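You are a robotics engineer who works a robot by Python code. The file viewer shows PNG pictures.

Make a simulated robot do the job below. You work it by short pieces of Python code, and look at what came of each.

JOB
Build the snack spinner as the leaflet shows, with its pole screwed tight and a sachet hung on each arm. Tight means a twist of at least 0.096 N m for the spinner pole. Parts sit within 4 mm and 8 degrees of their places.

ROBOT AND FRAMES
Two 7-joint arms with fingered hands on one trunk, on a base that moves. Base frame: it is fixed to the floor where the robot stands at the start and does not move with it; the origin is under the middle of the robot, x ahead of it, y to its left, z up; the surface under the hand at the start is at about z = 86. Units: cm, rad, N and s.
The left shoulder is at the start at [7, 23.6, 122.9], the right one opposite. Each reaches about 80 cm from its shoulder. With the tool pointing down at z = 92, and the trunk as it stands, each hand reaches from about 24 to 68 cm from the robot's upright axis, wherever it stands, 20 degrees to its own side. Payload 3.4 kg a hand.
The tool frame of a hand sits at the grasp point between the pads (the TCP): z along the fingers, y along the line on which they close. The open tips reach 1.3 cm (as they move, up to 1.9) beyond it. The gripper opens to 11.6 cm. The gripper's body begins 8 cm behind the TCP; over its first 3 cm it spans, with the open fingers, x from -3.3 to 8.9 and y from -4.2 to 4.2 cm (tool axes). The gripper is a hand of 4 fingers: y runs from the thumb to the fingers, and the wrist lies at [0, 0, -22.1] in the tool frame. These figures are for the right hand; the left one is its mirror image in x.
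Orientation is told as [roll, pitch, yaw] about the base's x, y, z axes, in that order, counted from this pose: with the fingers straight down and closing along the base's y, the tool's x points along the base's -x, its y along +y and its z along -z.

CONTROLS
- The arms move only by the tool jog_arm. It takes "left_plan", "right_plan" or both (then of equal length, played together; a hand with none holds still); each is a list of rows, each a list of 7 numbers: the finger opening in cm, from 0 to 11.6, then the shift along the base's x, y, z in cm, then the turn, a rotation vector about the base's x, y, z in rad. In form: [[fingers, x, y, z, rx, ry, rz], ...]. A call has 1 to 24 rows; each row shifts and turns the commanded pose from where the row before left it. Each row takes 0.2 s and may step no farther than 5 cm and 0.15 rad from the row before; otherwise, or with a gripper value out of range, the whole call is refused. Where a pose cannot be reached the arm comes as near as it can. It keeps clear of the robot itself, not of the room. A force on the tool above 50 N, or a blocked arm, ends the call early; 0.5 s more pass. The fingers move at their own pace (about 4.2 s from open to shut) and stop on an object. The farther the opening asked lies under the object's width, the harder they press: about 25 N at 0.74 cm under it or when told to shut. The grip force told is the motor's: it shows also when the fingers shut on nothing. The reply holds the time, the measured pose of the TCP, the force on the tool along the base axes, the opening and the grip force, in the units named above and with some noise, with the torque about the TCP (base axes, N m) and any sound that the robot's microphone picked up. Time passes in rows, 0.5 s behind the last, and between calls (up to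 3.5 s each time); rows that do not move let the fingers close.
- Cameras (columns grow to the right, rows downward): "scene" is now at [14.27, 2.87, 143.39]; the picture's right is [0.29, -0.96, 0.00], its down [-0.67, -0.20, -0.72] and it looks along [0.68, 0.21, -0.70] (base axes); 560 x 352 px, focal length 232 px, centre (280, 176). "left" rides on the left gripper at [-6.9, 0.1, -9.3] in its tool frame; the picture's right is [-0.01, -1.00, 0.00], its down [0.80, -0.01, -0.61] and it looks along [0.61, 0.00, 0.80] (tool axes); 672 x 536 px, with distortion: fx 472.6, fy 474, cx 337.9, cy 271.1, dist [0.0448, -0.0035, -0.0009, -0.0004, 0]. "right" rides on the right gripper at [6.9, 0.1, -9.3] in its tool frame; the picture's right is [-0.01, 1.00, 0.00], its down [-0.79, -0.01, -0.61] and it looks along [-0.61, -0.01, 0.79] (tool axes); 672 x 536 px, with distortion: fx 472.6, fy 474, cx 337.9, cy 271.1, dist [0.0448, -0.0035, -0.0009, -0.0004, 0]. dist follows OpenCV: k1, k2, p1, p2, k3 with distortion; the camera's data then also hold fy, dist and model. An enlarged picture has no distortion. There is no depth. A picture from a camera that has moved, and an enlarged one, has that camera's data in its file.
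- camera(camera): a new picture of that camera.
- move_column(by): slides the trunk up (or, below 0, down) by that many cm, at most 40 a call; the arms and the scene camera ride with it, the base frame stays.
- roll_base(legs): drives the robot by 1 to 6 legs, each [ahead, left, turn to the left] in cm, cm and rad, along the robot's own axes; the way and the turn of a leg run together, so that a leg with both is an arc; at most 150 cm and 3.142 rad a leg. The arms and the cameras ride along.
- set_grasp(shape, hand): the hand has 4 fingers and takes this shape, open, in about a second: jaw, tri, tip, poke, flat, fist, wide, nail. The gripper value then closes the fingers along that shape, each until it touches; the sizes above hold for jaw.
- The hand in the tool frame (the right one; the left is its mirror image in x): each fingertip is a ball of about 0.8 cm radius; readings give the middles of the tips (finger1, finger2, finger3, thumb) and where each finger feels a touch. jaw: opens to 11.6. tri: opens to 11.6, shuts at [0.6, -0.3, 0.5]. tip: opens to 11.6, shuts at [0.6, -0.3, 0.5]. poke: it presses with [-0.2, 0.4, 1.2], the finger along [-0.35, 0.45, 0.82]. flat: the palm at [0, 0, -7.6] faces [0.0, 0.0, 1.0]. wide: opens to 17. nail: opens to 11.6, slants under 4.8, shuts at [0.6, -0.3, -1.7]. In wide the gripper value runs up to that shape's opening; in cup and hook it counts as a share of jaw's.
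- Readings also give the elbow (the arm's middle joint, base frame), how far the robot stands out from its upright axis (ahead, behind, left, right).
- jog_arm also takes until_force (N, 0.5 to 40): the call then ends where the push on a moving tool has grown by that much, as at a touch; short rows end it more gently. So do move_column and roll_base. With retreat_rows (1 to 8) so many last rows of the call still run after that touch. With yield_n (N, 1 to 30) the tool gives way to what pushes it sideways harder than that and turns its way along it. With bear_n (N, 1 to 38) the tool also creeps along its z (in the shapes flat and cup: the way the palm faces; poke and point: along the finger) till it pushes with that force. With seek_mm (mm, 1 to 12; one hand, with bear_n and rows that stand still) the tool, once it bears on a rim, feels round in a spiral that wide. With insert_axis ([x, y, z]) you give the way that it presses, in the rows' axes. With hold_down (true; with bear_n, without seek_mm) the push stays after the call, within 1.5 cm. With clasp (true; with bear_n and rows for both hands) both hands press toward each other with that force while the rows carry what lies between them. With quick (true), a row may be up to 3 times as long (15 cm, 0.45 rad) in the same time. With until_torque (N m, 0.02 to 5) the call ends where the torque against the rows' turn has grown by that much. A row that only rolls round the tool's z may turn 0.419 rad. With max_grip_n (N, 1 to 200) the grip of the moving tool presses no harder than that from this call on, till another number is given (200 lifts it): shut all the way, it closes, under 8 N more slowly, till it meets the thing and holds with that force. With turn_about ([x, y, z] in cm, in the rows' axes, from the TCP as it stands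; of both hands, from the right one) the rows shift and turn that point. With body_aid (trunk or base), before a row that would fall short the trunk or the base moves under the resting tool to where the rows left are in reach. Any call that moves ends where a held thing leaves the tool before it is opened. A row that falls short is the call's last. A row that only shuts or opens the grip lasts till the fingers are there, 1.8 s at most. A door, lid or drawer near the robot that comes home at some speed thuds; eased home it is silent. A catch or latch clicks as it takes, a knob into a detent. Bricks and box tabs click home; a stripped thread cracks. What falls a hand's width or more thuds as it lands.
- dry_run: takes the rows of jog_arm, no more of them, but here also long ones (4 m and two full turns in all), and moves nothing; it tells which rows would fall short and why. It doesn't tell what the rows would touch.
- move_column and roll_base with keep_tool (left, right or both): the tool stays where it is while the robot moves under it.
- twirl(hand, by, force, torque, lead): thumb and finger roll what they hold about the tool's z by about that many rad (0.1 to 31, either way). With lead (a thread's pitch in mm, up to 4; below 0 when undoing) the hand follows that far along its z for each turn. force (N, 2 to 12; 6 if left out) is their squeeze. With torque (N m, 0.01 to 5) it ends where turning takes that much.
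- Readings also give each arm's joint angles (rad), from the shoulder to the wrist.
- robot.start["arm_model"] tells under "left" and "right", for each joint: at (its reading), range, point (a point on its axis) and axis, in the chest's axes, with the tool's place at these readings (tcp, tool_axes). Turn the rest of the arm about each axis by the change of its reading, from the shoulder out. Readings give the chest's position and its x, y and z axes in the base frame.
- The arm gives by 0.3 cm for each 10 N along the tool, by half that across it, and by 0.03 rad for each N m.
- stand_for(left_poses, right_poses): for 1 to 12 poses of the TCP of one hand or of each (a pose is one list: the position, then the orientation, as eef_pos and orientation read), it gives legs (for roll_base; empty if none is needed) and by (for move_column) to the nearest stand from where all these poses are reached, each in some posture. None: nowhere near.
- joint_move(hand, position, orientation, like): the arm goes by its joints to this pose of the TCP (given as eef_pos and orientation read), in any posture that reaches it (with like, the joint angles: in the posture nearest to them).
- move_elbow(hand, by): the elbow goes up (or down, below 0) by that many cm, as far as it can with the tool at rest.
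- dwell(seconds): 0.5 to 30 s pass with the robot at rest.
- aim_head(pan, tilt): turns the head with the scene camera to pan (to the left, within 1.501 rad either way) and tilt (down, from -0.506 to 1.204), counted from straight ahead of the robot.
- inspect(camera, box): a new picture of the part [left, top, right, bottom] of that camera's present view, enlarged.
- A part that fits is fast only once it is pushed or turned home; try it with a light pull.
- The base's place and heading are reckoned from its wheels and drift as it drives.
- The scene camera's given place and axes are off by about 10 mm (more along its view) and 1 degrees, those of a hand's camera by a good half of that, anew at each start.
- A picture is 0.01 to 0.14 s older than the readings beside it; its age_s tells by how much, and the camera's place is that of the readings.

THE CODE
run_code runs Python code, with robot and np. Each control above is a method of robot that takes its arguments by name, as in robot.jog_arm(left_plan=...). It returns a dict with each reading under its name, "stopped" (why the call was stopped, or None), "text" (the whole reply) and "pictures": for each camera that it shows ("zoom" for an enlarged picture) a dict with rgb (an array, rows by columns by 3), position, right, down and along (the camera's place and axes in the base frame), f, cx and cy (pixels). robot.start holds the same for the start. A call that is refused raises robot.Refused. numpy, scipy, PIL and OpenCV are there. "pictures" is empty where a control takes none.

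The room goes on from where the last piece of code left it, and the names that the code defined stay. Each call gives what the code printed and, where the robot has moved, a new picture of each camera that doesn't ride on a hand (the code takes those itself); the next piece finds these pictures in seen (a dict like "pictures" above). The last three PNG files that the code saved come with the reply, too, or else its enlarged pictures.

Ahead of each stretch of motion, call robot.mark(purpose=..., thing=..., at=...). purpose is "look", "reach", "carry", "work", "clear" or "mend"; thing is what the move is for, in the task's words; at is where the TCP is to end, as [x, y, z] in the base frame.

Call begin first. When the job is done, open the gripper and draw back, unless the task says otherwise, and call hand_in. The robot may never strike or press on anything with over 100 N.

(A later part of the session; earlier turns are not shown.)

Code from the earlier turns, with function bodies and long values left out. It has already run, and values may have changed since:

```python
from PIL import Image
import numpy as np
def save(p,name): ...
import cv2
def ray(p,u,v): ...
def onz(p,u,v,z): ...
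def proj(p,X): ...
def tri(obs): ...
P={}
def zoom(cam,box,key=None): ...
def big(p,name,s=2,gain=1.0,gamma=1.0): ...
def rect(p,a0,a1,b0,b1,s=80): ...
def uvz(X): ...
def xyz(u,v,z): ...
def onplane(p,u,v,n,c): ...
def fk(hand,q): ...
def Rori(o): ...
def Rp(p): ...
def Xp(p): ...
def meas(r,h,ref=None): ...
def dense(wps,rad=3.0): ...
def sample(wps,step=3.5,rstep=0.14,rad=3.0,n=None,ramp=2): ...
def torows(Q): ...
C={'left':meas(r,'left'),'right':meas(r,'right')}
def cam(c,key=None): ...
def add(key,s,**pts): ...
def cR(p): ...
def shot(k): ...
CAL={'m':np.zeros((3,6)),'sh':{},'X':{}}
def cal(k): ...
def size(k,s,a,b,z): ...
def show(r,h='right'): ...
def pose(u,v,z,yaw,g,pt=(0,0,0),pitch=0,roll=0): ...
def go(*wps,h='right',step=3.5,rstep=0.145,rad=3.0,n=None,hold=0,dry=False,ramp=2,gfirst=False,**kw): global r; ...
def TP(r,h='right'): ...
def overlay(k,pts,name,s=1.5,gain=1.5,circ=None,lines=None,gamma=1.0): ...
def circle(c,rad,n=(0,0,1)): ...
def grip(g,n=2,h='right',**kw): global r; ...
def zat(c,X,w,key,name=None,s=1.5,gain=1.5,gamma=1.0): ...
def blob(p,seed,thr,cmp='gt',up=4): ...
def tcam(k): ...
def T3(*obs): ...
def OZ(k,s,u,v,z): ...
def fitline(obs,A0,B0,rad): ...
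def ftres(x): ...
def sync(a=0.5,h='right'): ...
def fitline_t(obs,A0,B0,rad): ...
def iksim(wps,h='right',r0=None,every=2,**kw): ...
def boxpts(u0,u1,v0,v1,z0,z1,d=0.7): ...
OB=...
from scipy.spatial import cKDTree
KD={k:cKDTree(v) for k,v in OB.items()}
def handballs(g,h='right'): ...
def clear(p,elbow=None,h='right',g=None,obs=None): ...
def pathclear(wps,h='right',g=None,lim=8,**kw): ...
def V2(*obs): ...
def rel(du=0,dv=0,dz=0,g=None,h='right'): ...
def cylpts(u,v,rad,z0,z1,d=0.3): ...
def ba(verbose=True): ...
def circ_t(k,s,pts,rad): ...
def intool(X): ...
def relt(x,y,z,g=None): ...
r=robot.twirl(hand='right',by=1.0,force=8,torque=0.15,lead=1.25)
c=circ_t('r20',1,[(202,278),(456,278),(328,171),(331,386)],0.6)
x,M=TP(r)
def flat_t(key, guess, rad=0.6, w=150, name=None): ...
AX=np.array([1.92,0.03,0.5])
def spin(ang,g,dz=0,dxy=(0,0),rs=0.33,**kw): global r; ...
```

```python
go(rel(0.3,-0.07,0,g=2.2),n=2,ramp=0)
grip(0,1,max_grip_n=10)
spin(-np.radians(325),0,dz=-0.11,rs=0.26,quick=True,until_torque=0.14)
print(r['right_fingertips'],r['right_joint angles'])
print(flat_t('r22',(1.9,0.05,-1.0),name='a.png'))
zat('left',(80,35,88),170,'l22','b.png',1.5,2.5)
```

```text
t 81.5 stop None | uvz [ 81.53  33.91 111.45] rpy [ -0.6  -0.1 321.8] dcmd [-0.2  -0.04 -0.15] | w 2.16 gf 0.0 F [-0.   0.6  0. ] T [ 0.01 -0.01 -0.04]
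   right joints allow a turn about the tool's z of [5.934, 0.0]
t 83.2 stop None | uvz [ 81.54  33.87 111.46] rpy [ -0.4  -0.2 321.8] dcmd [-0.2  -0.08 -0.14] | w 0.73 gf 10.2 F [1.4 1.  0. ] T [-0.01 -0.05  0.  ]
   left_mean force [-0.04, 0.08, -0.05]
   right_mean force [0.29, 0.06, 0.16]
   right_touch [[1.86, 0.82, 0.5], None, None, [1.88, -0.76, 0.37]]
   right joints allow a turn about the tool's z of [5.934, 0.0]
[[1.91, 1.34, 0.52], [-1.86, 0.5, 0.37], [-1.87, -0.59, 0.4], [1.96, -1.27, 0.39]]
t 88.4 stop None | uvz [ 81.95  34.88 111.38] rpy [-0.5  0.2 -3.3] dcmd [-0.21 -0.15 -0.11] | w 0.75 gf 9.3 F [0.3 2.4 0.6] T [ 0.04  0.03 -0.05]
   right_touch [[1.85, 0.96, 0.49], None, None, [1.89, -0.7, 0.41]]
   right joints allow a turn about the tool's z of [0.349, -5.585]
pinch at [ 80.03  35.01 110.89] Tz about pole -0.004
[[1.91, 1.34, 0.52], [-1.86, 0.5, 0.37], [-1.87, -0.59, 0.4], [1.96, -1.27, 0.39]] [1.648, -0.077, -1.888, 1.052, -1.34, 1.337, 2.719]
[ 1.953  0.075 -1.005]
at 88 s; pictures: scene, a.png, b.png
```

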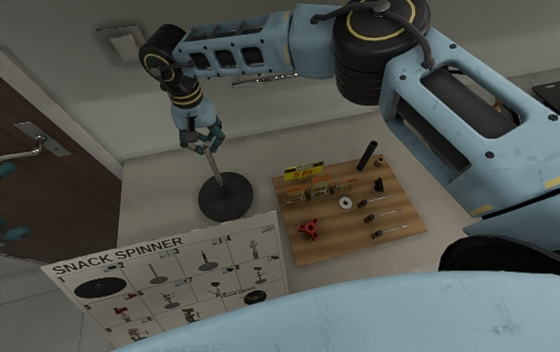

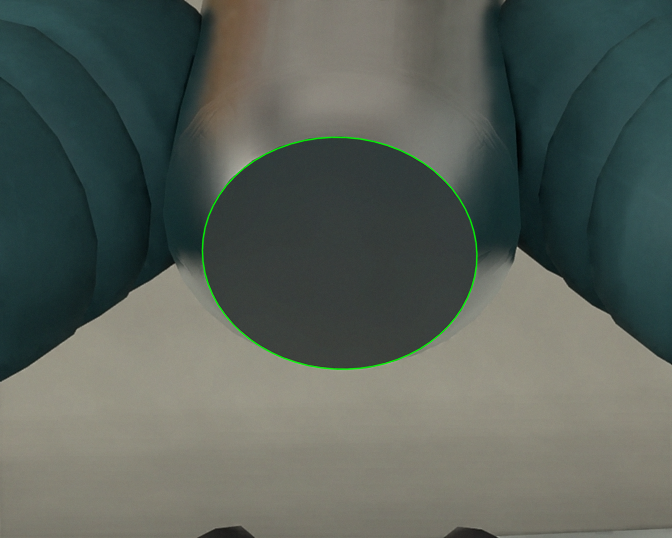

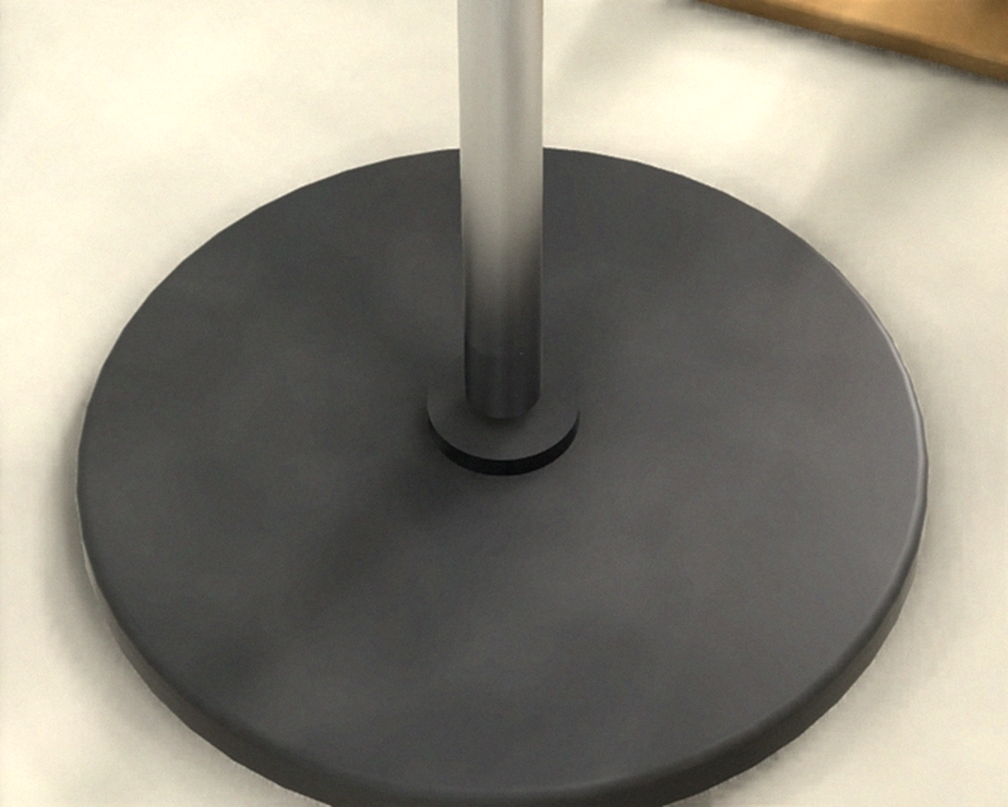

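```python
def stroke():
    grip(2.5,1)
    spin(np.radians(322)-C['right'][5],2.5,rs=0.38,quick=True)
    c=flat_t('r23',(1.9,0.05,-1.0)); print('pole in hand',c)
    if np.hypot(c[0]-1.93,c[1]-0.05)>0.22: return False
    grip(0,1,max_grip_n=12)
    spin(-np.radians(325),0,dz=-0.11,rs=0.27,quick=True,until_torque=0.14)
    print('pole in hand',flat_t('r24',(1.9,0.05,-1.0),name='a.png'))
    return not r['stopped']
for i in range(2):
    if not stroke(): break
zat('left',(80,35,88),170,'l24','b.png',1.5,2.5)
```

```text
t 89.5 stop None | uvz [ 82.08  34.92 111.28] rpy [-0.6  0.1 -3.2] dcmd [-0.07 -0.11 -0.21] | w 2.69 gf 0.0 F [ 0.2  0.1 -0.1] T [-0.01  0.01 -0.03]
   left_mean force [-0.07, 0.15, 0.25]
   right_mean force [-0.28, 0.82, 1.05]
   right joints allow a turn about the tool's z of [0.349, -5.585]
[[1.91, 2.21, 0.34], [-1.91, 1.92, 0.39], [-1.9, -2.0, 0.42], [1.82, -2.12, 0.47]]
t 93.3 stop None | uvz [ 81.51  33.92 111.35] rpy [ -0.5  -0.4 321.8] dcmd [-0.22 -0.03 -0.14] | w 2.68 gf 0.0 F [ 0.3  0.4 -0.2] T [-0.01  0.02  0.02]
   right joints allow a turn about the tool's z of [5.934, 0.0]
pinch at [ 80.02  35.13 110.84] Tz about pole 0.029
pole in hand [ 1.815  0.051 -0.896]
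t 95.3 stop None | uvz [ 81.4   33.96 111.42] rpy [ -0.6  -0.5 322. ] dcmd [-0.33  0.01 -0.07] | w 0.86 gf 11.8 F [-0.   0.4  0.2] T [ 0.01 -0.    0.03]
   left_mean force [-0.07, -0.04, -0.02]
   right_mean force [0.17, 0.26, 0.02]
   right_touch [[1.82, 0.8, 0.44], None, None, [1.92, -0.84, 0.42]]
   right joints allow a turn about the tool's z of [5.934, 0.0]
[[1.92, 1.41, 0.37], [-1.93, 0.54, 0.39], [-1.92, -0.49, 0.44], [1.85, -1.27, 0.47]]
t 100.5 stop None | uvz [ 81.93  35.   111.29] rpy [-0.6  0.1 -3.2] dcmd [-0.23 -0.02 -0.09] | w 0.86 gf 12.8 F [-2.5 -0.4  1. ] T [0.02 0.05 0.  ]
   right_touch [[1.9, 0.82, 0.36], None, None, [1.93, -0.79, 0.37]]
   right joints allow a turn about the tool's z of [0.349, -5.585]
pinch at [ 80.01  35.13 110.79] Tz about pole -0.011
pole in hand [ 1.884  0.033 -1.031]
t 101.6 stop None | uvz [ 81.97  35.01 111.24] rpy [-0.6  0.1 -3.1] dcmd [-0.19 -0.02 -0.14] | w 2.44 gf 0.0 F [0.2 0.3 0.2] T [-0.   -0.02 -0.01]
   left_mean force [0.0, -0.09, 0.1]
   right_mean force [-0.96, 0.04, 0.64]
   right joints allow a turn about the tool's z of [0.349, -5.585]
[[1.94, 2.17, 0.38], [-1.82, 2.0, 0.54], [-1.9, -2.0, 0.48], [1.81, -1.99, 0.47]]
t 105.4 stop None | uvz [ 81.42  34.02 111.06] rpy [ -0.6  -0.5 322. ] dcmd [-0.31  0.07 -0.32] | w 2.57 gf 0.0 F [ 0.2  0.4 -0.6] T [ 0.02  0.02 -0.02]
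   right joints allow a turn about the tool's z of [5.934, 0.0]
pinch at [ 79.92  35.22 110.54] Tz about pole -0.012
pole in hand [ 1.866  0.052 -1.121]
t 107.2 stop None | uvz [ 81.43  34.01 111.02] rpy [ -0.5  -0.5 321.9] dcmd [-0.31  0.06 -0.36] | w 0.75 gf 12.1 F [-0.1 -0.3 -0.4] T [-0.03  0.01 -0.01]
   left_mean force [-0.08, 0.08, 0.08]
   right_mean force [-0.07, -0.26, 0.24]
   right_touch [[1.98, 0.96, 0.44], None, None, [1.84, -0.72, 0.35]]
   right joints allow a turn about the tool's z of [5.934, 0.0]
[[1.94, 1.46, 0.4], [-1.97, 0.56, 0.37], [-1.89, -0.48, 0.41], [1.83, -1.27, 0.38]]
t 112.4 stop None | uvz [ 82.08  34.94 110.91] rpy [-0.3  0.1 -3.1] dcmd [-0.08 -0.09 -0.36] | w 0.74 gf 5.9 F [-0.7  0.8  1.6] T [ 0.02  0.05 -0.01]
   right_touch [[1.93, 0.89, 0.47], None, None, [1.91, -0.69, 0.4]]
   right joints allow a turn about the tool's z of [0.349, -5.585]
pinch at [ 80.16  35.07 110.41] Tz about pole 0.005
pole in hand [ 1.924  0.085 -1.196]
at 112 s; pictures: scene, a.png, b.png
```

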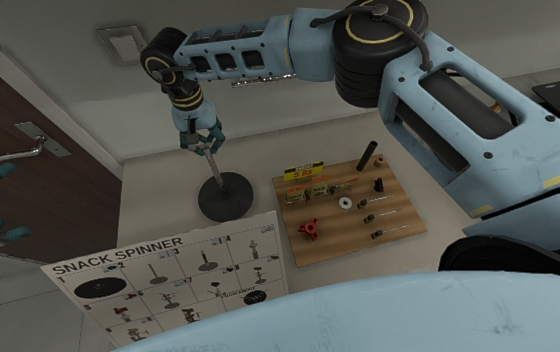

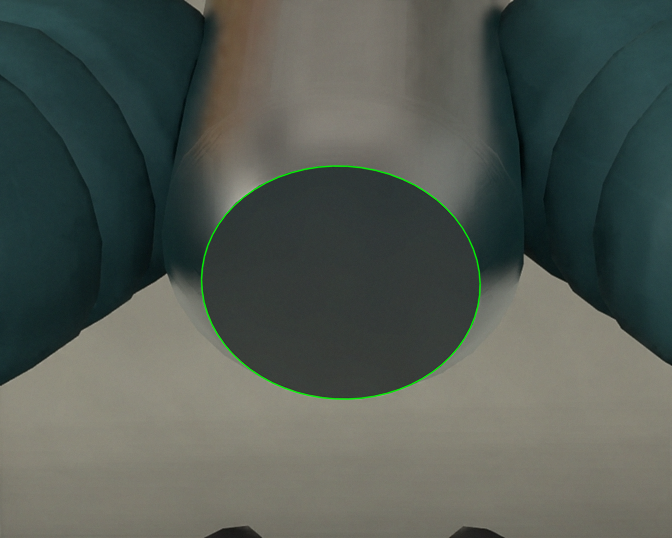

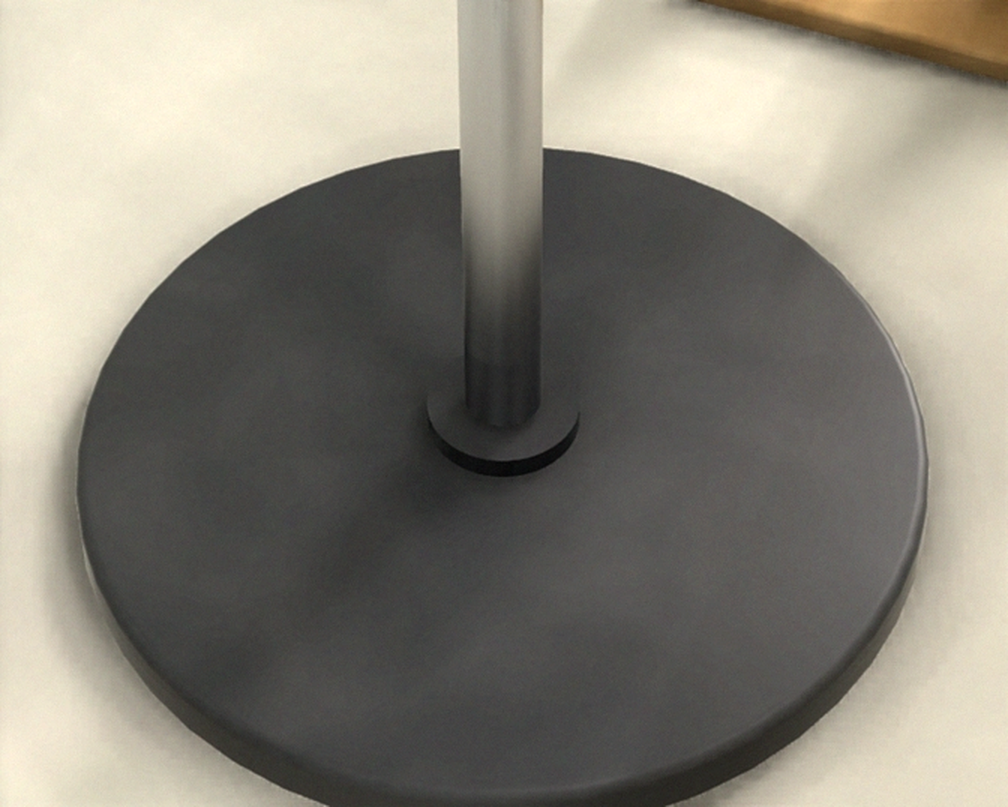

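```python
def stroke(gn=20,rs=0.26,tq=0.13):
    grip(2.5,1)
    spin(np.radians(322)-C['right'][5],2.5,rs=0.38,quick=True)
    c=flat_t('r23',(1.9,0.05,-1.1)); print('pole in hand',c)
    if np.hypot(c[0]-1.93,c[1]-0.05)>0.22: return False
    grip(0,1,max_grip_n=gn)
    spin(-np.radians(325),0,dz=-0.11,rs=rs,quick=True,until_torque=tq)
    print('pole in hand',flat_t('r24',(1.9,0.05,-1.1),name='a.png'),r['right_fingertips'])
    return not r['stopped']
stroke()
zat('left',(80,35,88),170,'l25','b.png',1.5,2.5)
```

```text
t 113.4 stop None | uvz [ 81.94  34.91 110.81] rpy [-0.5  0.1 -3. ] dcmd [-0.21 -0.12 -0.46] | w 2.61 gf 0.2 F [ 0.7 -0.6 -0.4] T [0.01 0.02 0.  ]
   left_mean force [-0.17, 0.2, -0.07]
   right_mean force [-0.19, 0.1, 0.52]
   right joints allow a turn about the tool's z of [0.349, -5.585]
[[1.85, 2.16, 0.47], [-1.92, 1.93, 0.36], [-1.9, -1.88, 0.47], [1.81, -2.14, 0.38]]
t 117.2 stop None | uvz [ 81.59  33.88 110.91] rpy [ -0.7  -0.2 322.2] dcmd [-0.14 -0.07 -0.36] | w 2.62 gf 0.1 F [-0.1  0.7  0.2] T [-0.02  0.05 -0.02]
   right joints allow a turn about the tool's z of [5.934, 0.0]
pinch at [ 80.09  35.08 110.4 ] Tz about pole -0.01
pole in hand [ 1.886  0.053 -1.184]
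t 119.0 stop None | uvz [ 81.5   33.92 110.85] rpy [ -0.7  -0.2 322. ] dcmd [-0.23 -0.03 -0.42] | w 0.77 gf 20.2 F [ 0.5 -0.3  0. ] T [-0.03 -0.03 -0.02]
   left_mean force [0.23, 0.01, 0.12]
   right_mean force [0.05, -0.15, 0.14]
   right_touch [[1.9, 0.83, 0.42], None, None, [1.93, -0.68, 0.35]]
   right joints allow a turn about the tool's z of [5.934, 0.0]
[[1.95, 1.4, 0.4], [-1.86, 0.54, 0.35], [-1.91, -0.51, 0.45], [1.86, -1.15, 0.46]]
t 124.2 stop None | uvz [ 82.03  35.04 110.79] rpy [-0.7 -0.1 -3. ] dcmd [-0.12  0.01 -0.37] | w 0.74 gf 13.2 F [-1.3  1.   2.4] T [-0.    0.05 -0.01]
   right_touch [[2.06, 0.85, 0.4], None, None, [1.92, -0.81, 0.33]]
   right joints allow a turn about the tool's z of [0.349, -5.585]
pinch at [ 80.12  35.16 110.29] Tz about pole 0.008
pole in hand [ 1.972  0.039 -1.239] [[1.89, 1.29, 0.36], [-1.88, 0.46, 0.4], [-1.91, -0.51, 0.45], [1.93, -1.31, 0.39]]
at 124 s; pictures: scene, a.png, b.png
```

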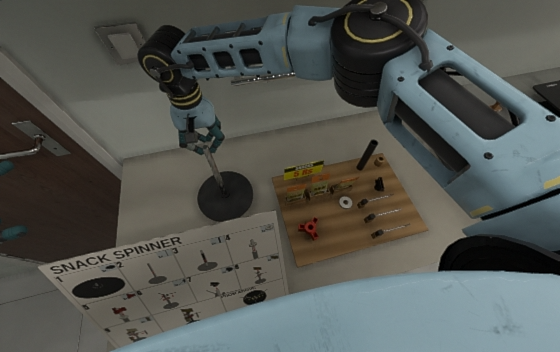

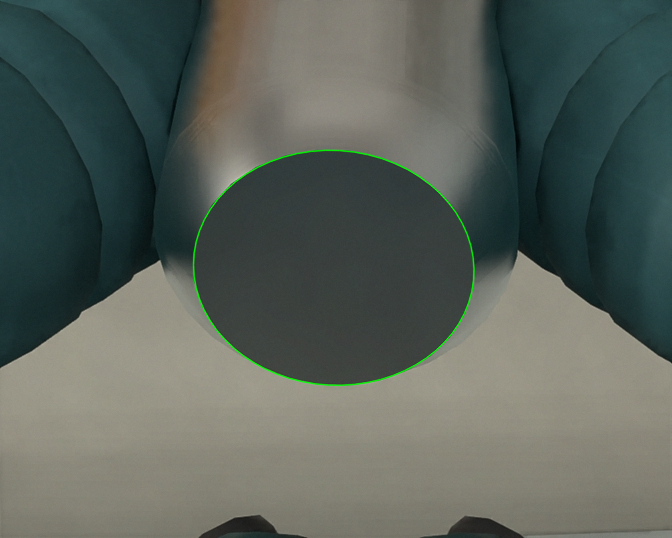

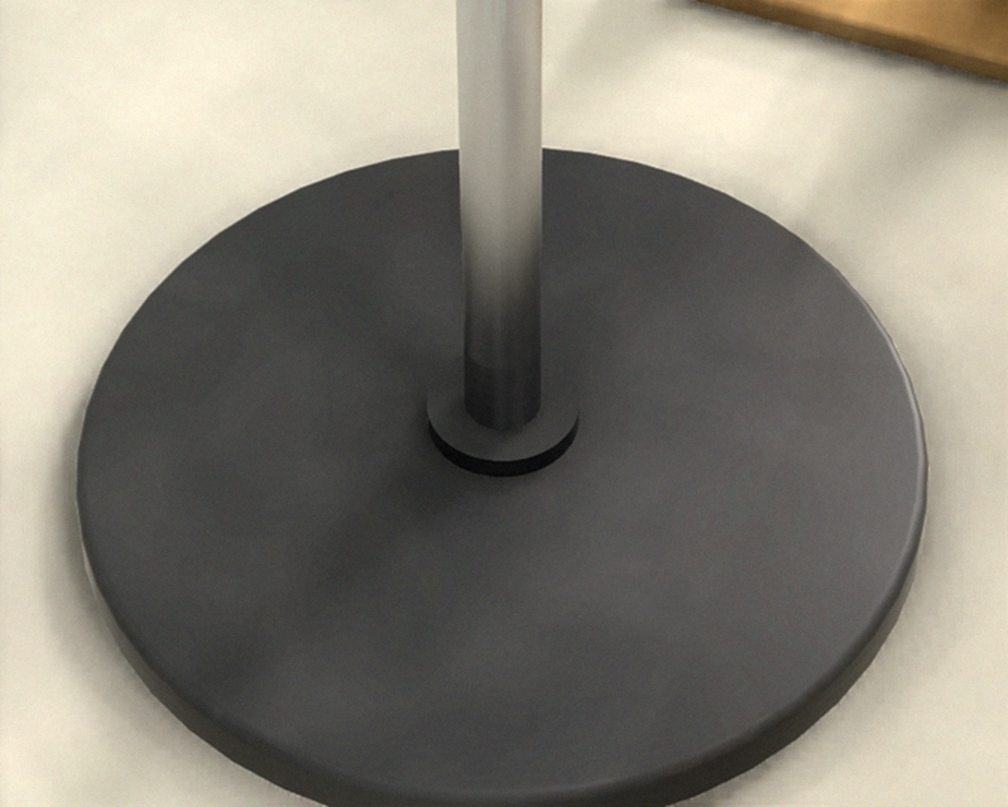

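```python
grip(2.5,1)
spin(np.radians(322)-C['right'][5],2.5,rs=0.38,quick=True,dxy=(-0.05,0.02))
c=flat_t('r23',(1.9,0.05,-1.1)); print('pole in hand',c)
grip(0,1,max_grip_n=30)
spin(-3.2,0,dz=-0.05,rs=0.14,until_torque=0.13)
if not r['stopped']: spin(-2.4,0,dz=-0.03,rs=0.12,until_torque=0.13)
print('pole in hand',flat_t('r24',(1.9,0.05,-1.1),name='a.png'),r['right_fingertips'])
zat('left',(80,35,88),170,'l26','b.png',1.5,2.5)
```

```text
t 125.5 stop None | uvz [ 82.16  35.12 110.71] rpy [-0.7 -0.1 -2.9] dcmd [ 0.    0.09 -0.45] | w 2.51 gf 0.0 F [ 0.3 -0.3  0.8] T [ 0.   -0.05  0.03]
   left_mean force [0.04, 0.31, -0.01]
   right_mean force [-0.25, -0.07, 0.94]
   right joints allow a turn about the tool's z of [0.349, -5.585]
[[1.85, 2.03, 0.34], [-1.96, 2.01, 0.56], [-1.93, -2.06, 0.47], [1.91, -2.08, 0.52]]
t 129.3 stop None | uvz [ 81.58  33.9  110.74] rpy [ -0.7   0.  322.2] dcmd [-0.1  -0.07 -0.42] | w 2.54 gf 0.0 F [-0.4  0.2 -0.4] T [-0.    0.04  0.  ]
   right joints allow a turn about the tool's z of [5.934, 0.0]
pinch at [ 80.08  35.1  110.24] Tz about pole -0.002
pole in hand [ 1.941 -0.058 -1.207]
t 131.5 stop None | uvz [ 81.62  33.98 110.73] rpy [ -0.7  -0.2 322.1] dcmd [-0.06  0.01 -0.43] | w 0.99 gf 25.1 F [-0.6 -2.  -0.5] T [-0.05 -0.03  0.01]
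   left_mean force [0.15, 0.05, -0.03]
   right_mean force [-0.02, -0.63, -0.13]
   right_touch [[2.05, 0.71, 0.3], None, None, [1.88, -0.75, 0.35]]
   right joints allow a turn about the tool's z of [5.934, 0.0]
[[1.93, 1.23, 0.28], [-1.92, 0.39, 0.4], [-1.91, -0.58, 0.4], [1.88, -1.34, 0.29]]
t 135.1 stop stopped in row 15 (right hand): the torque grew by the amount asked; the commanded pose is now the measured one | uvz [ 78.48  33.95 110.66] rpy [ -0.3  -0.7 215.5] dcmd [0. 0. 0.] | w 0.98 gf 24.9 F [ 0.6 -1.9  0.2] T [-0.02  0.    0.1 ]
   right_touch [[1.86, 0.75, 0.25], None, None, [1.9, -0.8, 0.33]]
   right joints allow a turn about the tool's z of [4.014, -1.92]
   stopped in row 15 (right hand) the torque grew by the amount asked; the commanded pose is now the measured one
pinch at [ 80.06  35.04 110.13] Tz about pole 0.137
pole in hand [ 1.881 -0.046 -1.308] [[1.93, 1.23, 0.28], [-1.92, 0.39, 0.4], [-1.91, -0.58, 0.4], [1.84, -1.33, 0.35]]
at 135 s; pictures: scene, a.png, b.png
```

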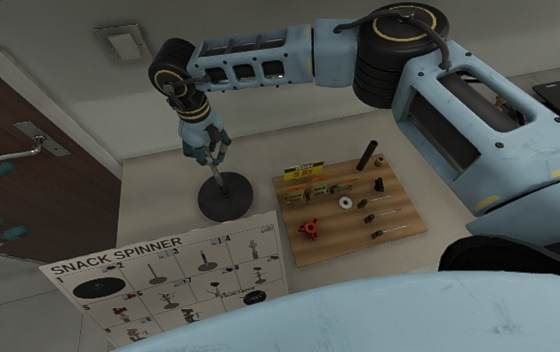

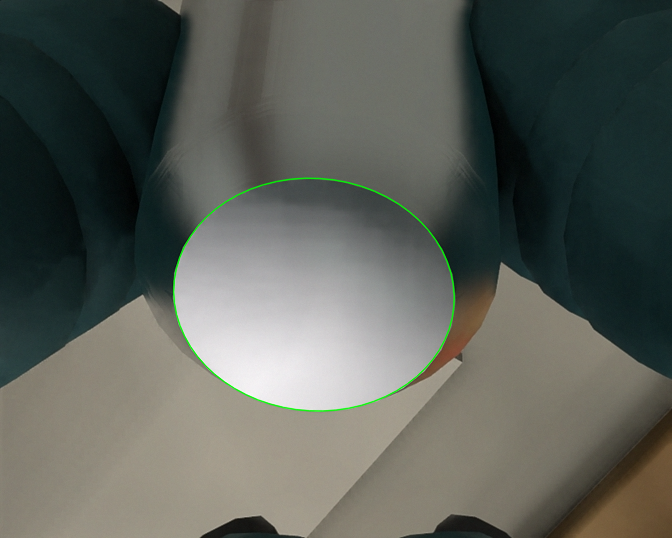

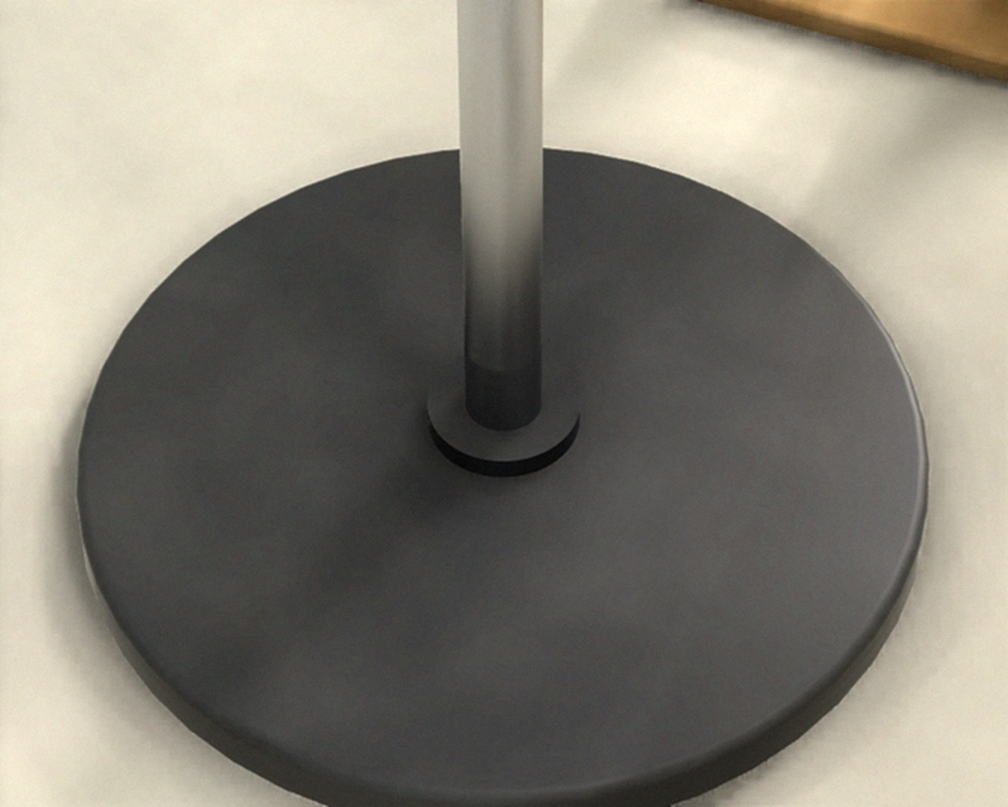

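```python
def tq(n=6):
    global r
    o=[]
    for i in range(n):
        r=robot.dwell(seconds=0.5); x,M=TP(r); F=np.array(r['right_mean force']); o.append([r['right_wrist_torque'][2]-np.cross(M@AX/100,F)[2],r['right_wrist_torque'][2],*uvz(F),r['right_gripper_force']])
    o=np.array(o); print(o[:,0],o.mean(0))
tq(5)
def polar(k,c=(80.02,35.04,87.45)):
    a,rr_=np.meshgrid(np.radians(np.arange(0,360,0.5)),np.arange(2.5,8,0.1))
    X=xyz(*c)+np.stack([rr_*np.cos(a),rr_*np.sin(a),0*a],-1); uv=proj(cal(k),X.reshape(-1,3)).reshape(a.shape+(2,)).astype(np.float32)
    g=cv2.remap(cv2.GaussianBlur(P[k]['rgb'].astype(np.float32).mean(2),(0,0),2),uv[...,0],uv[...,1],cv2.INTER_LINEAR)
    return g-cv2.GaussianBlur(g,(0,0),sigmaX=30,sigmaY=10)
def brot(k1,k2):
    A,B=polar(k1),polar(k2); sl=slice(60,460); sc=[np.corrcoef(A[:,sl].ravel(),np.roll(B,-s,1)[:,sl].ravel())[0,1] for s in range(-80,81)]
    return (np.argmax(sc)-80)/2,max(sc)
print(brot('l24','l25'),brot('l25','l26'))
zat('left',(80,35,88.3),112,'l27','b.png',1.5,3)
```

```text
[0.111 0.11  0.118 0.091 0.126] [ 0.111  0.1    0.198 -0.584 -0.048 25.1  ]
(np.float64(0.0), np.float64(0.9783051235703223)) (np.float64(0.0), np.float64(0.9753208873654536))
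at 138 s; pictures: scene, b.png
```

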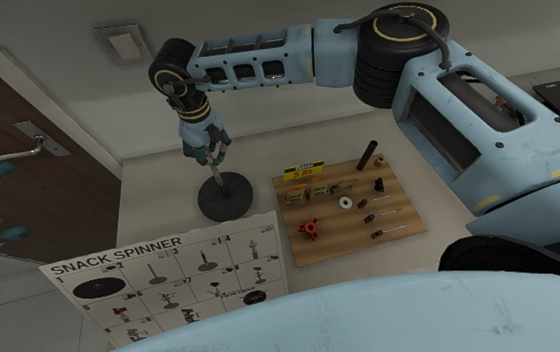

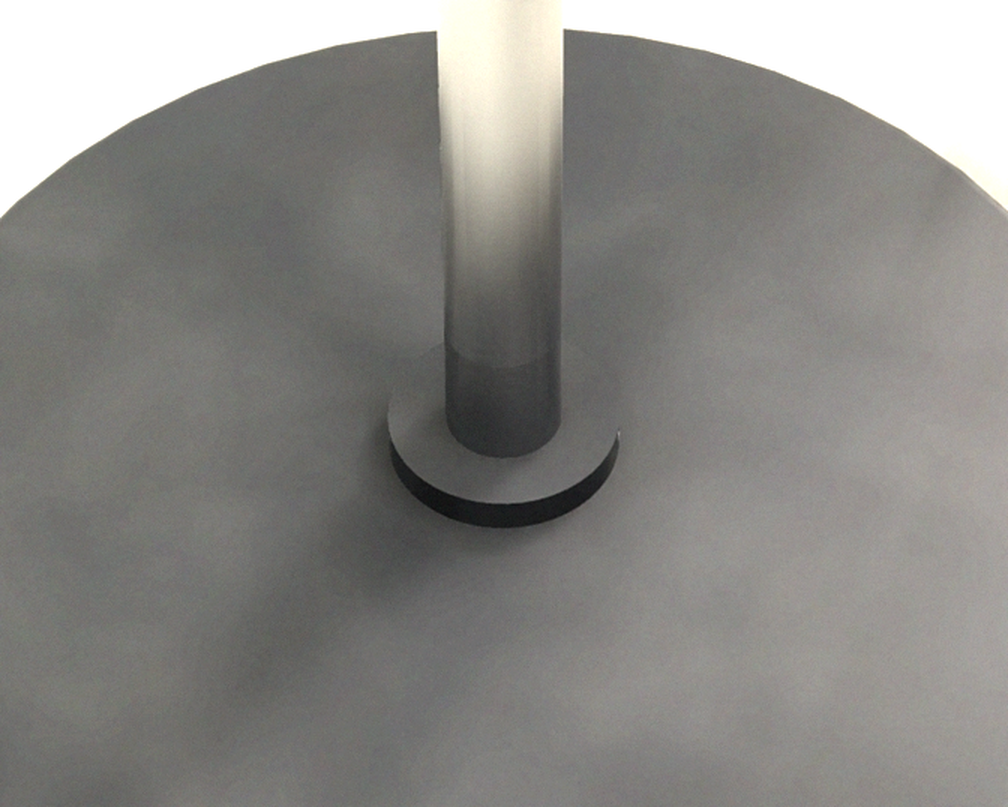

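```python
spin(-0.14,0,rs=0.025,until_torque=0.07)
tq(3)
print('pole in hand',flat_t('r24',(1.9,0.05,-1.2)),r['right_fingertips'])
zat('left',(80,35,88),170,'l28'); print(brot('l25','l28'))
```

```text
t 138.9 stop stopped in row 4 (right hand): the torque grew by the amount asked; the commanded pose is now the measured one | uvz [ 78.46  33.93 110.67] rpy [ -0.3  -0.9 214.5] dcmd [0. 0. 0.] | w 0.98 gf 24.8 F [-0.3  0.4 -0.3] T [ 0.03 -0.    0.18]
   right_touch [[1.9, 0.74, 0.31], None, None, [1.92, -0.9, 0.25]]
   right joints allow a turn about the tool's z of [4.014, -1.92]
   stopped in row 4 (right hand) the torque grew by the amount asked; the commanded pose is now the measured one
pinch at [ 80.05  34.99 110.14] Tz about pole 0.171
[0.141 0.155 0.193] [ 0.163  0.18   0.151  1.161 -0.12  24.667]
pole in hand [ 1.88  -0.063 -1.294] [[1.93, 1.23, 0.28], [-1.92, 0.39, 0.4], [-1.91, -0.58, 0.4], [1.84, -1.33, 0.35]]
(np.float64(0.0), np.float64(0.9747376443266201))
at 140 s; pictures: scene, 241_zoom.png, 243_zoom.png
```

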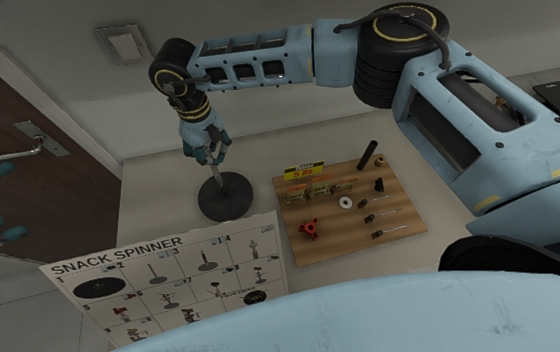

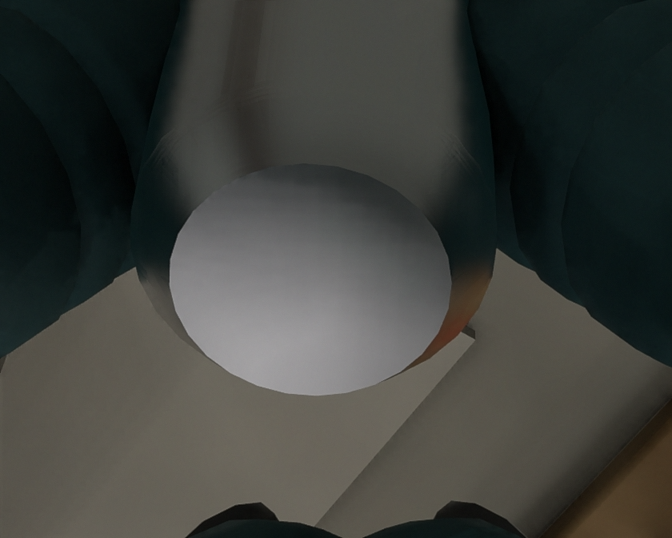

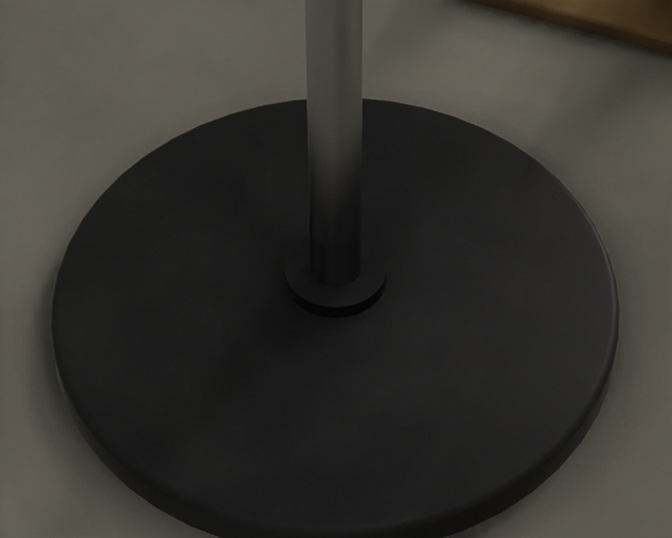

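```python
POLE=np.array([80.05,35.07,112.0]); TUBE=np.array([79.01,-11.93,100.72]); PIN=(1.9,0,0.38)
for k in ('s1','s2','s3','hdr','hub','tube','clip','arms'): KD[k]=cKDTree(OB[k]-[0,0,0.4])
KD['pole']=cKDTree(cylpts(*POLE[:2],0.8,88,112)); KD['tube']=cKDTree(cylpts(*TUBE[:2],1.24,86.6,100.7))
for yw,pt,yw2 in ((25,-48,80),(120,48,260)):
    W=[rel(dz=6,g=4.2),pose(77,-5,112,yw+(214-yw)*0.15,4.2,PIN,pitch=pt*0.8),pose(*TUBE[:2],105,yw,4.2,PIN,pitch=pt),pose(*TUBE[:2],99.3,yw,4.2,PIN,pitch=pt)]
    W2=[pose(*TUBE[:2],116,yw,4.2,PIN,pitch=pt),pose(80,25,127,yw2,4.2,PIN,pitch=pt),pose(*POLE[:2],126,yw2,2,PIN,pitch=pt),pose(*POLE[:2],100.7,yw2,2,PIN,pitch=pt)]
    pathclear(W); iksim(W+W2,every=4,rad=0); go(*W,dry=True)
```

```text
{'s1': (4.1, 80), 'tube': (0.8, 77), 'shelf': (7.3, 9), 'pole': (-0.8, 0)} 81
0 [ 1.57  0.05 -1.77  1.29 -1.51  1.38 -0.93] elb [ 66.   7. 138.] wr [ 78.  34. 133.]
4 [ 1.67  0.12 -1.71  1.35 -1.42  1.5  -0.79] elb [ 66.   5. 141.] wr [ 79.  32. 139.]
8 [ 1.65  0.34 -1.72  1.43 -1.32  1.52 -0.39] elb [ 65.  -1. 141.] wr [ 82.  24. 138.]
12 [ 1.63  0.64 -1.72  1.54 -1.22  1.46 -0.05] elb [ 62.  -9. 140.] wr [ 83.  13. 136.]
16 [ 1.59  0.97 -1.72  1.66 -1.15  1.32  0.24] elb [ 56. -16. 139.] wr [ 81.   1. 135.]
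20 [ 1.55  1.32 -1.73  1.8  -1.12  1.08  0.49] elb [ 48. -21. 138.] wr [ 76.  -9. 133.]
24 [ 1.49  1.61 -1.79  1.92 -1.16  0.74  0.75] elb [ 40. -22. 138.] wr [ 69. -16. 130.]
28 [ 1.35  1.57 -2.    1.78 -0.85  0.16  0.58] elb [ 41. -22. 137.] wr [ 65. -18. 119.]
32 [ 1.7   1.74 -2.07  1.94 -1.36  0.43  1.1 ] elb [ 37. -22. 137.] wr [ 65. -18. 127.]
36 [ 1.79  1.71 -1.91  2.09 -1.36  0.68  1.17] elb [ 38. -22. 138.] wr [ 67. -13. 135.]
40 [ 1.83  1.4  -1.86  2.11 -1.24  0.73  1.15] elb [ 46. -21. 140.] wr [ 71.  -4. 139.]
44 [ 1.83  0.96 -1.75  1.92 -1.02  0.79  1.02] elb [ 56. -16. 143.] wr [ 76.   7. 143.]
48 [ 1.82  0.55 -1.78  1.74 -1.09  0.65  1.18] elb [ 63.  -7. 144.] wr [ 77.  20. 142.]
52 [ 1.57  0.5  -1.92  1.67 -1.22  0.43  1.07] elb [ 64.  -5. 138.] wr [ 77.  20. 128.]
56 [ 1.3   0.42 -1.9   1.46 -1.21  0.35  0.84] elb [ 64.  -3. 131.] wr [ 77.  20. 117.]
29 every row is in reach
right fingertips at the last pose, as now bent (base frame): [[79.2, 1.4, 99.3], [81.8, 2.2, 102.0], [82.3, 1.4, 102.0], [80.6, -0.6, 99.3]]
{'s1': (2.2, 61), 's2': (4.3, 61), 'hdr': (6.9, 61), 'tube': (0.8, 58), 'clip': (4.6, 61), 'shelf': (7.4, 8), 'pole': (-0.8, 0)} 62
0 [ 1.57  0.05 -1.77  1.29 -1.51  1.38 -0.93] elb [ 66.   7. 138.] wr [ 78.  34. 133.]
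4 [ 1.69  0.27 -1.73  1.57 -1.51  1.39 -0.71] elb [ 66.   1. 142.] wr [ 77.  29. 138.]
8 [ 1.75  0.75 -1.89  2.09 -1.87  1.29 -0.1 ] elb [ 60. -11. 142.] wr [ 70.  17. 135.]
12 [ 1.74  1.06 -2.05  2.29 -2.27  1.43  0.35] elb [ 54. -17. 140.] wr [ 66.   9. 131.]
16 [ 1.58  1.04 -2.17  2.06 -2.55  1.51  0.71] elb [ 54. -17. 137.] wr [ 69.   4. 121.]
20 [ 1.51  0.98 -2.19  1.93 -2.57  1.5   0.78] elb [ 56. -16. 136.] wr [ 70.   4. 118.]
24 [ 1.78  1.17 -2.11  2.2  -2.46  1.64  0.52] elb [ 52. -19. 140.] wr [ 69.   4. 130.]
28 [ 1.87  1.3  -2.14  2.43 -2.59  1.37  0.15] elb [ 48. -21. 140.] wr [ 63.   5. 133.]
32 [ 1.95  1.39 -2.12  2.47 -2.45  0.98 -0.35] elb [ 46. -21. 140.] wr [ 63.   4. 135.]
36 [ 2.04  1.29 -2.11  2.32 -1.88  0.63 -1.1 ] elb [ 48. -20. 142.] wr [ 67.   3. 138.]
40 [ 1.92  1.01 -1.94  1.99 -1.01  0.67 -2.14] elb [ 55. -17. 144.] wr [ 75.   6. 140.]
44 [ 1.87  0.61 -1.92  1.81 -1.    0.56 -2.07] elb [ 62.  -8. 145.] wr [ 77.  17. 139.]
48 [ 1.58  0.54 -2.02  1.69 -1.1   0.35 -2.23] elb [ 63.  -7. 138.] wr [ 77.  17. 125.]
52 [ 1.25  0.46 -1.93  1.45 -1.07  0.32 -2.49] elb [ 63.  -5. 130.] wr [ 77.  17. 114.]
19 every row is in reach
right fingertips at the last pose, as now bent (base frame): [[78.9, -0.4, 99.2], [78.0, 2.1, 96.4], [78.7, 2.7, 96.4], [80.9, 1.3, 99.2]]
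at 140 s; pictures: scene
```

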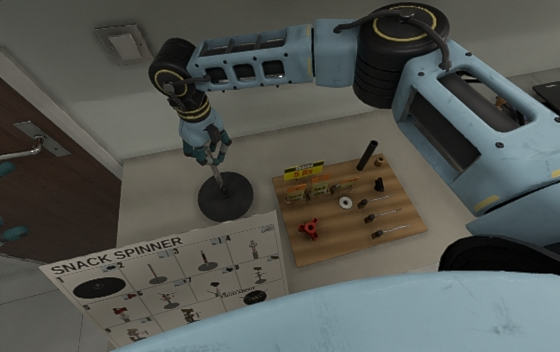

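```python
robot.mark(purpose="clear", thing="spinner pole", at=list(xyz(78.5,34,117)))
grip(4.2,1)
C['right']=meas(r,'right',C['right']); C['right'][6]=4.2
robot.mark(purpose="reach", thing="sleeve", at=list(xyz(*TUBE[:2],100)))
W=[rel(dz=6,g=4.2),pose(77,-5,112,65,4.2,PIN,pitch=-38),pose(*TUBE[:2],99.3,40,4.2,(1.9,0,5),pitch=-48)]
pathclear(W)
go(*W,step=4,rstep=0.22,quick=True,hold=1)
print(r['right_joint angles'])
big(cam('right','R29'),'a.png',1,1.5)
zat('right',TUBE,180,'r29','b.png',1.5,2.5)
zat('left',POLE,112,'l29','c.png',1)
```

```text
t 142.5 stop None | uvz [ 78.33  34.02 110.63] rpy [ -0.3  -1.  214.1] dcmd [-0.13  0.08 -0.04] | w 4.23 gf 0.0 F [ 0.2  0.3 -0.4] T [-0.01  0.04 -0.01]
   left_mean force [0.03, 0.04, 0.0]
   right_mean force [0.0, 0.24, -0.12]
   right joints allow a turn about the tool's z of [4.014, -1.92]
[[1.97, 2.83, 0.51], [-1.89, 2.82, 0.39], [-1.9, -2.89, 0.5], [1.81, -2.94, 0.35]]
{'s1': (6.8, 71), 'tube': (2.5, 71), 'shelf': (7.4, 8), 'pole': (1.1, 0)} 74
t 147.5 stop None | uvz [ 77.21 -13.48 103.92] rpy [  0.  -47.8  39.9] dcmd [ 0.08  0.02 -0.14] | w 4.23 gf 0.0 F [-0.2  0.1  0.7] T [-0.   -0.02 -0.03]
   right joints allow a turn about the tool's z of [2.967, -2.967]
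[1.246, 1.599, -1.89, 1.635, -0.422, 0.504, -0.037]
at 147 s; pictures: scene, a.png, b.png, c.png
```

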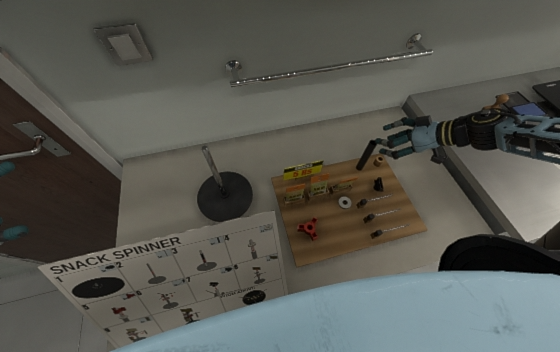

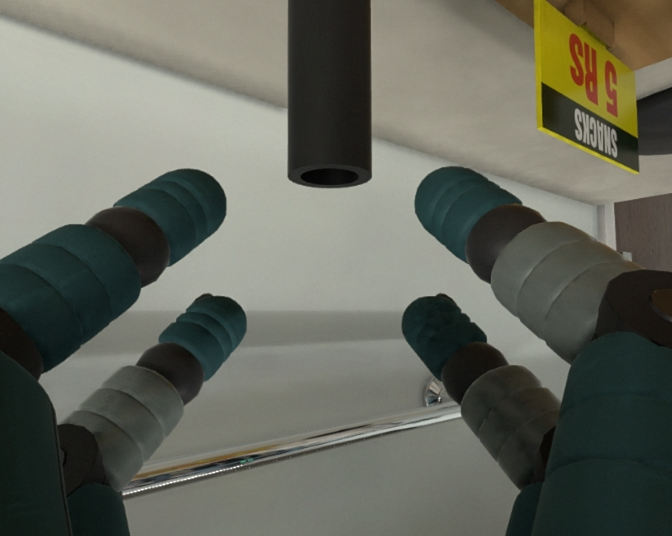

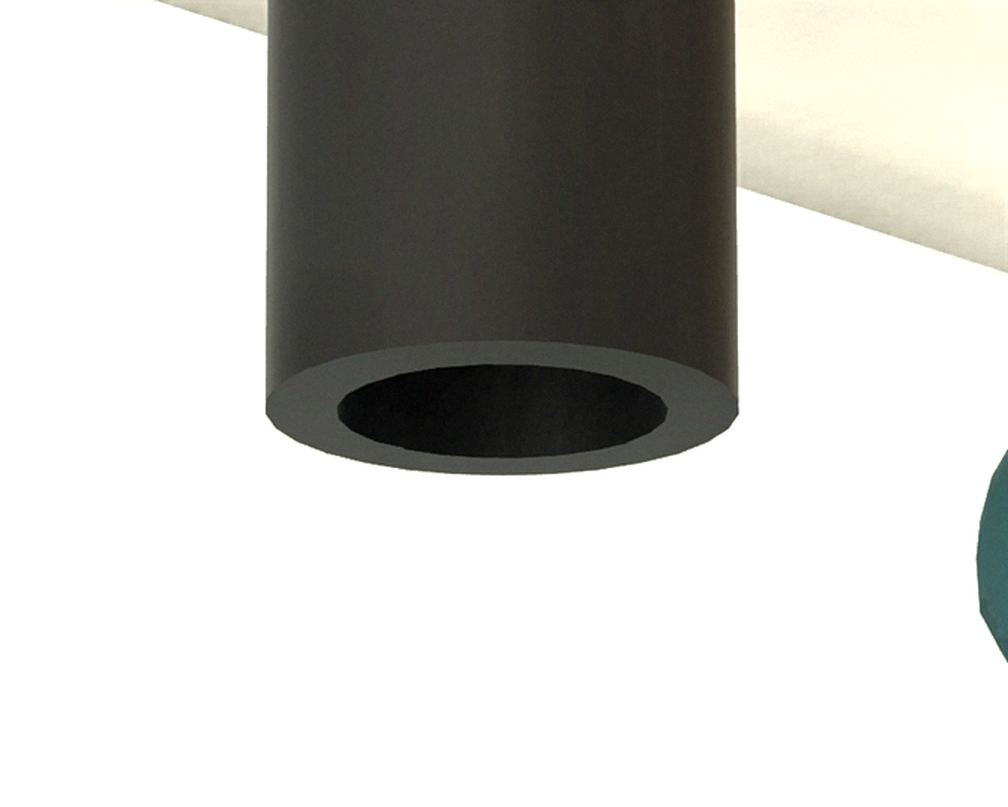

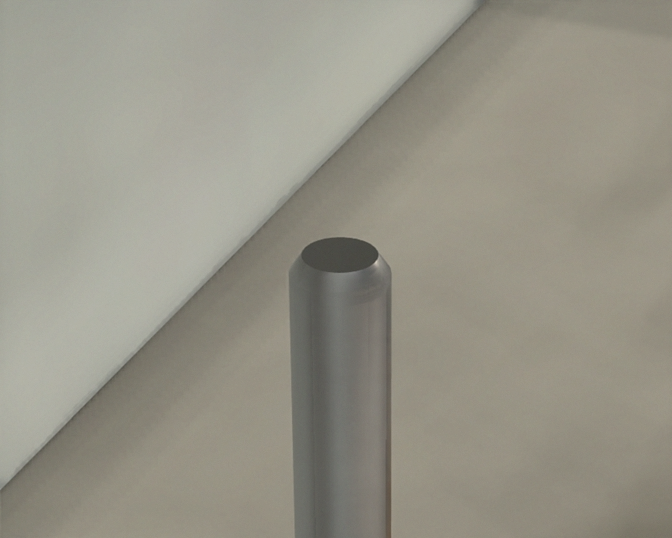

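```python
add('r29',1.5,tube=(502.5,412)); add('R29',1,hTR=(539,127),hTL=(638,172))
add('l29',1,ptop=(340,255)); 
ba(['tube','hTR','washer','hub'])
print('od',size('r2a',1.5,(578,568),(729,564),CAL['X']['tube'][2]),size('r29',1.5,(265.5,408),(739.5,408),CAL['X']['tube'][2]),size('r29',1.5,(337,411),(668,411),CAL['X']['tube'][2]))
def cyl_t(k,s,a,b,rad):
    p=tcam(k); o,d1=ray(p,(a[0]+.5)/s-.5,(a[1]+.5)/s-.5); _,d2=ray(p,(b[0]+.5)/s-.5,(b[1]+.5)/s-.5); d=(d1+d2)/np.linalg.norm(d1+d2)
    return o+d*rad/np.sin(np.arccos(d1@d2)/2)
c=cyl_t('r29',1.5,(265.5,411),(739.5,411),1.25); x,M=TP(r); print(uvz(x+M@c), CAL['sh'][shot('r29')])
```

```text
cam [ 6.972  0.449 -8.848] [0.0022, 0.0034, -0.0032] rms 0.9 outl []
hTR [79.96  2.57 95.44] [0.04 0.04 0.09]
hub [62.18 12.24 89.49] [0.07 0.08 0.12]
tube [ 79.01 -11.92 100.78] [0.04 0.04 0.07]
washer [67.6  -1.58 87.73] [0.05 0.05 0.1 ]
od 2.4887159088246475 2.4669757704631436 1.7295601792840238
[ 79.036 -11.747 100.694] [ 0.014  0.001 -0.02  -0.     0.     0.001]
at 147 s; pictures: none, as the robot has not moved
```

```python
sync(0.7); TUBE=np.array([78.98,-11.87,100.75])
go(pose(*TUBE[:2],99.2,40,4.2,PIN,pitch=-48),step=2,hold=1)
zat('right',TUBE,200,'r30','a.png',1.5,1.8)
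```

```text
t 149.1 stop None | uvz [ 79.79 -11.22 100.9 ] rpy [  0.1 -47.8  39.9] dcmd [0.06 0.01 0.03] | w 4.23 gf 0.0 F [-0.5  0.8  0.7] T [-0.05  0.02 -0.01]
   right joints allow a turn about the tool's z of [3.316, -2.967]
at 149 s; pictures: scene, a.png
```

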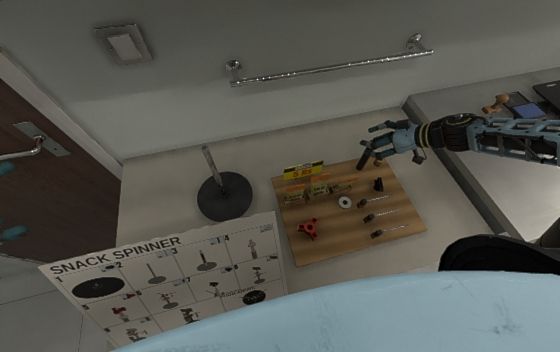

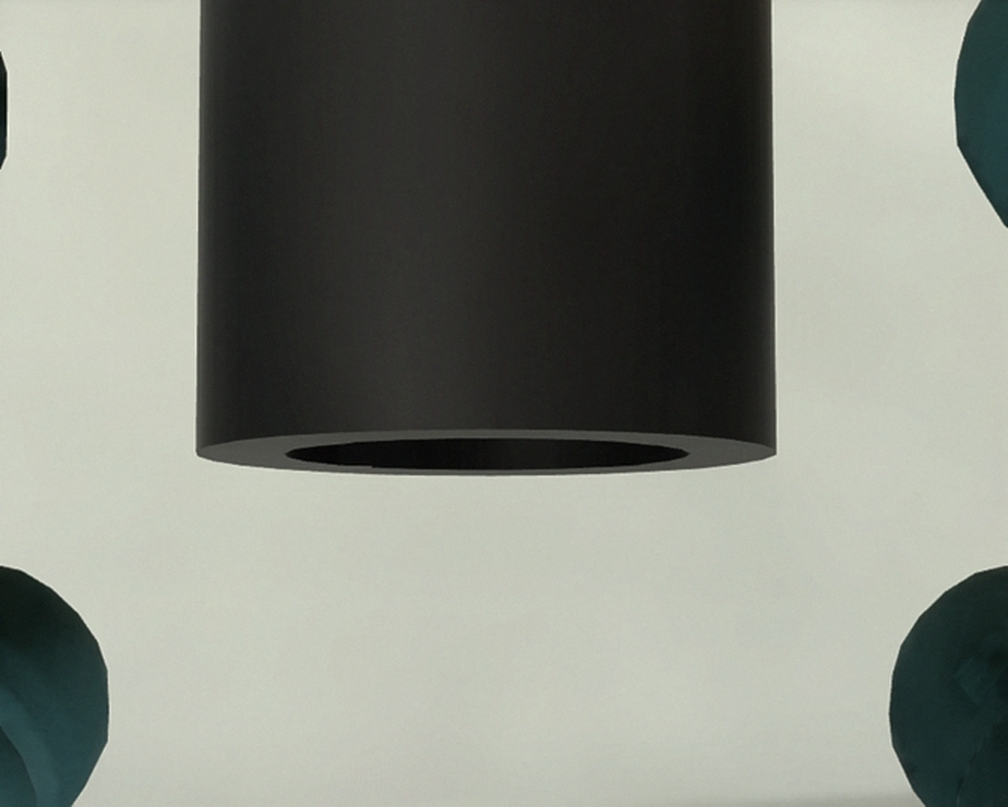

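```python
c=cyl_t('r30',1.5,(196,453),(777,453),1.24); x,M=TP(r); off=uvz(M@(c-np.array(PIN))); print(c,off)
if np.hypot(*off[:2])<0.16:
    grip(0,2,max_grip_n=30)
    zat('right',TUBE,200,'r31','a.png',1.5,1.8)
    zat('scene',TUBE-[0,0,6],93,'s31','b.png',2,1.5)
```

```text
[ 0.715  0.055 -0.702] [-0.039  0.036  1.605]
t 152.0 stop None | uvz [ 79.81 -11.21 100.89] rpy [  0.1 -47.8  39.9] dcmd [0.07 0.02 0.02] | w 1.52 gf 11.0 F [ 0.8 -0.7 -0.6] T [ 0.03  0.04 -0.01]
   left_mean force [-0.1, 0.12, -0.03]
   right_mean force [0.01, -0.08, 0.1]
   right_touch [[1.95, 1.15, 0.26], None, None, [1.93, -1.34, 0.27]]
   right joints allow a turn about the tool's z of [3.316, -2.967]
[[1.93, 1.62, 0.38], [-1.99, 0.85, 0.3], [-1.86, -0.39, 0.37], [1.8, -1.92, 0.36]]
at 152 s; pictures: scene, a.png, b.png
```

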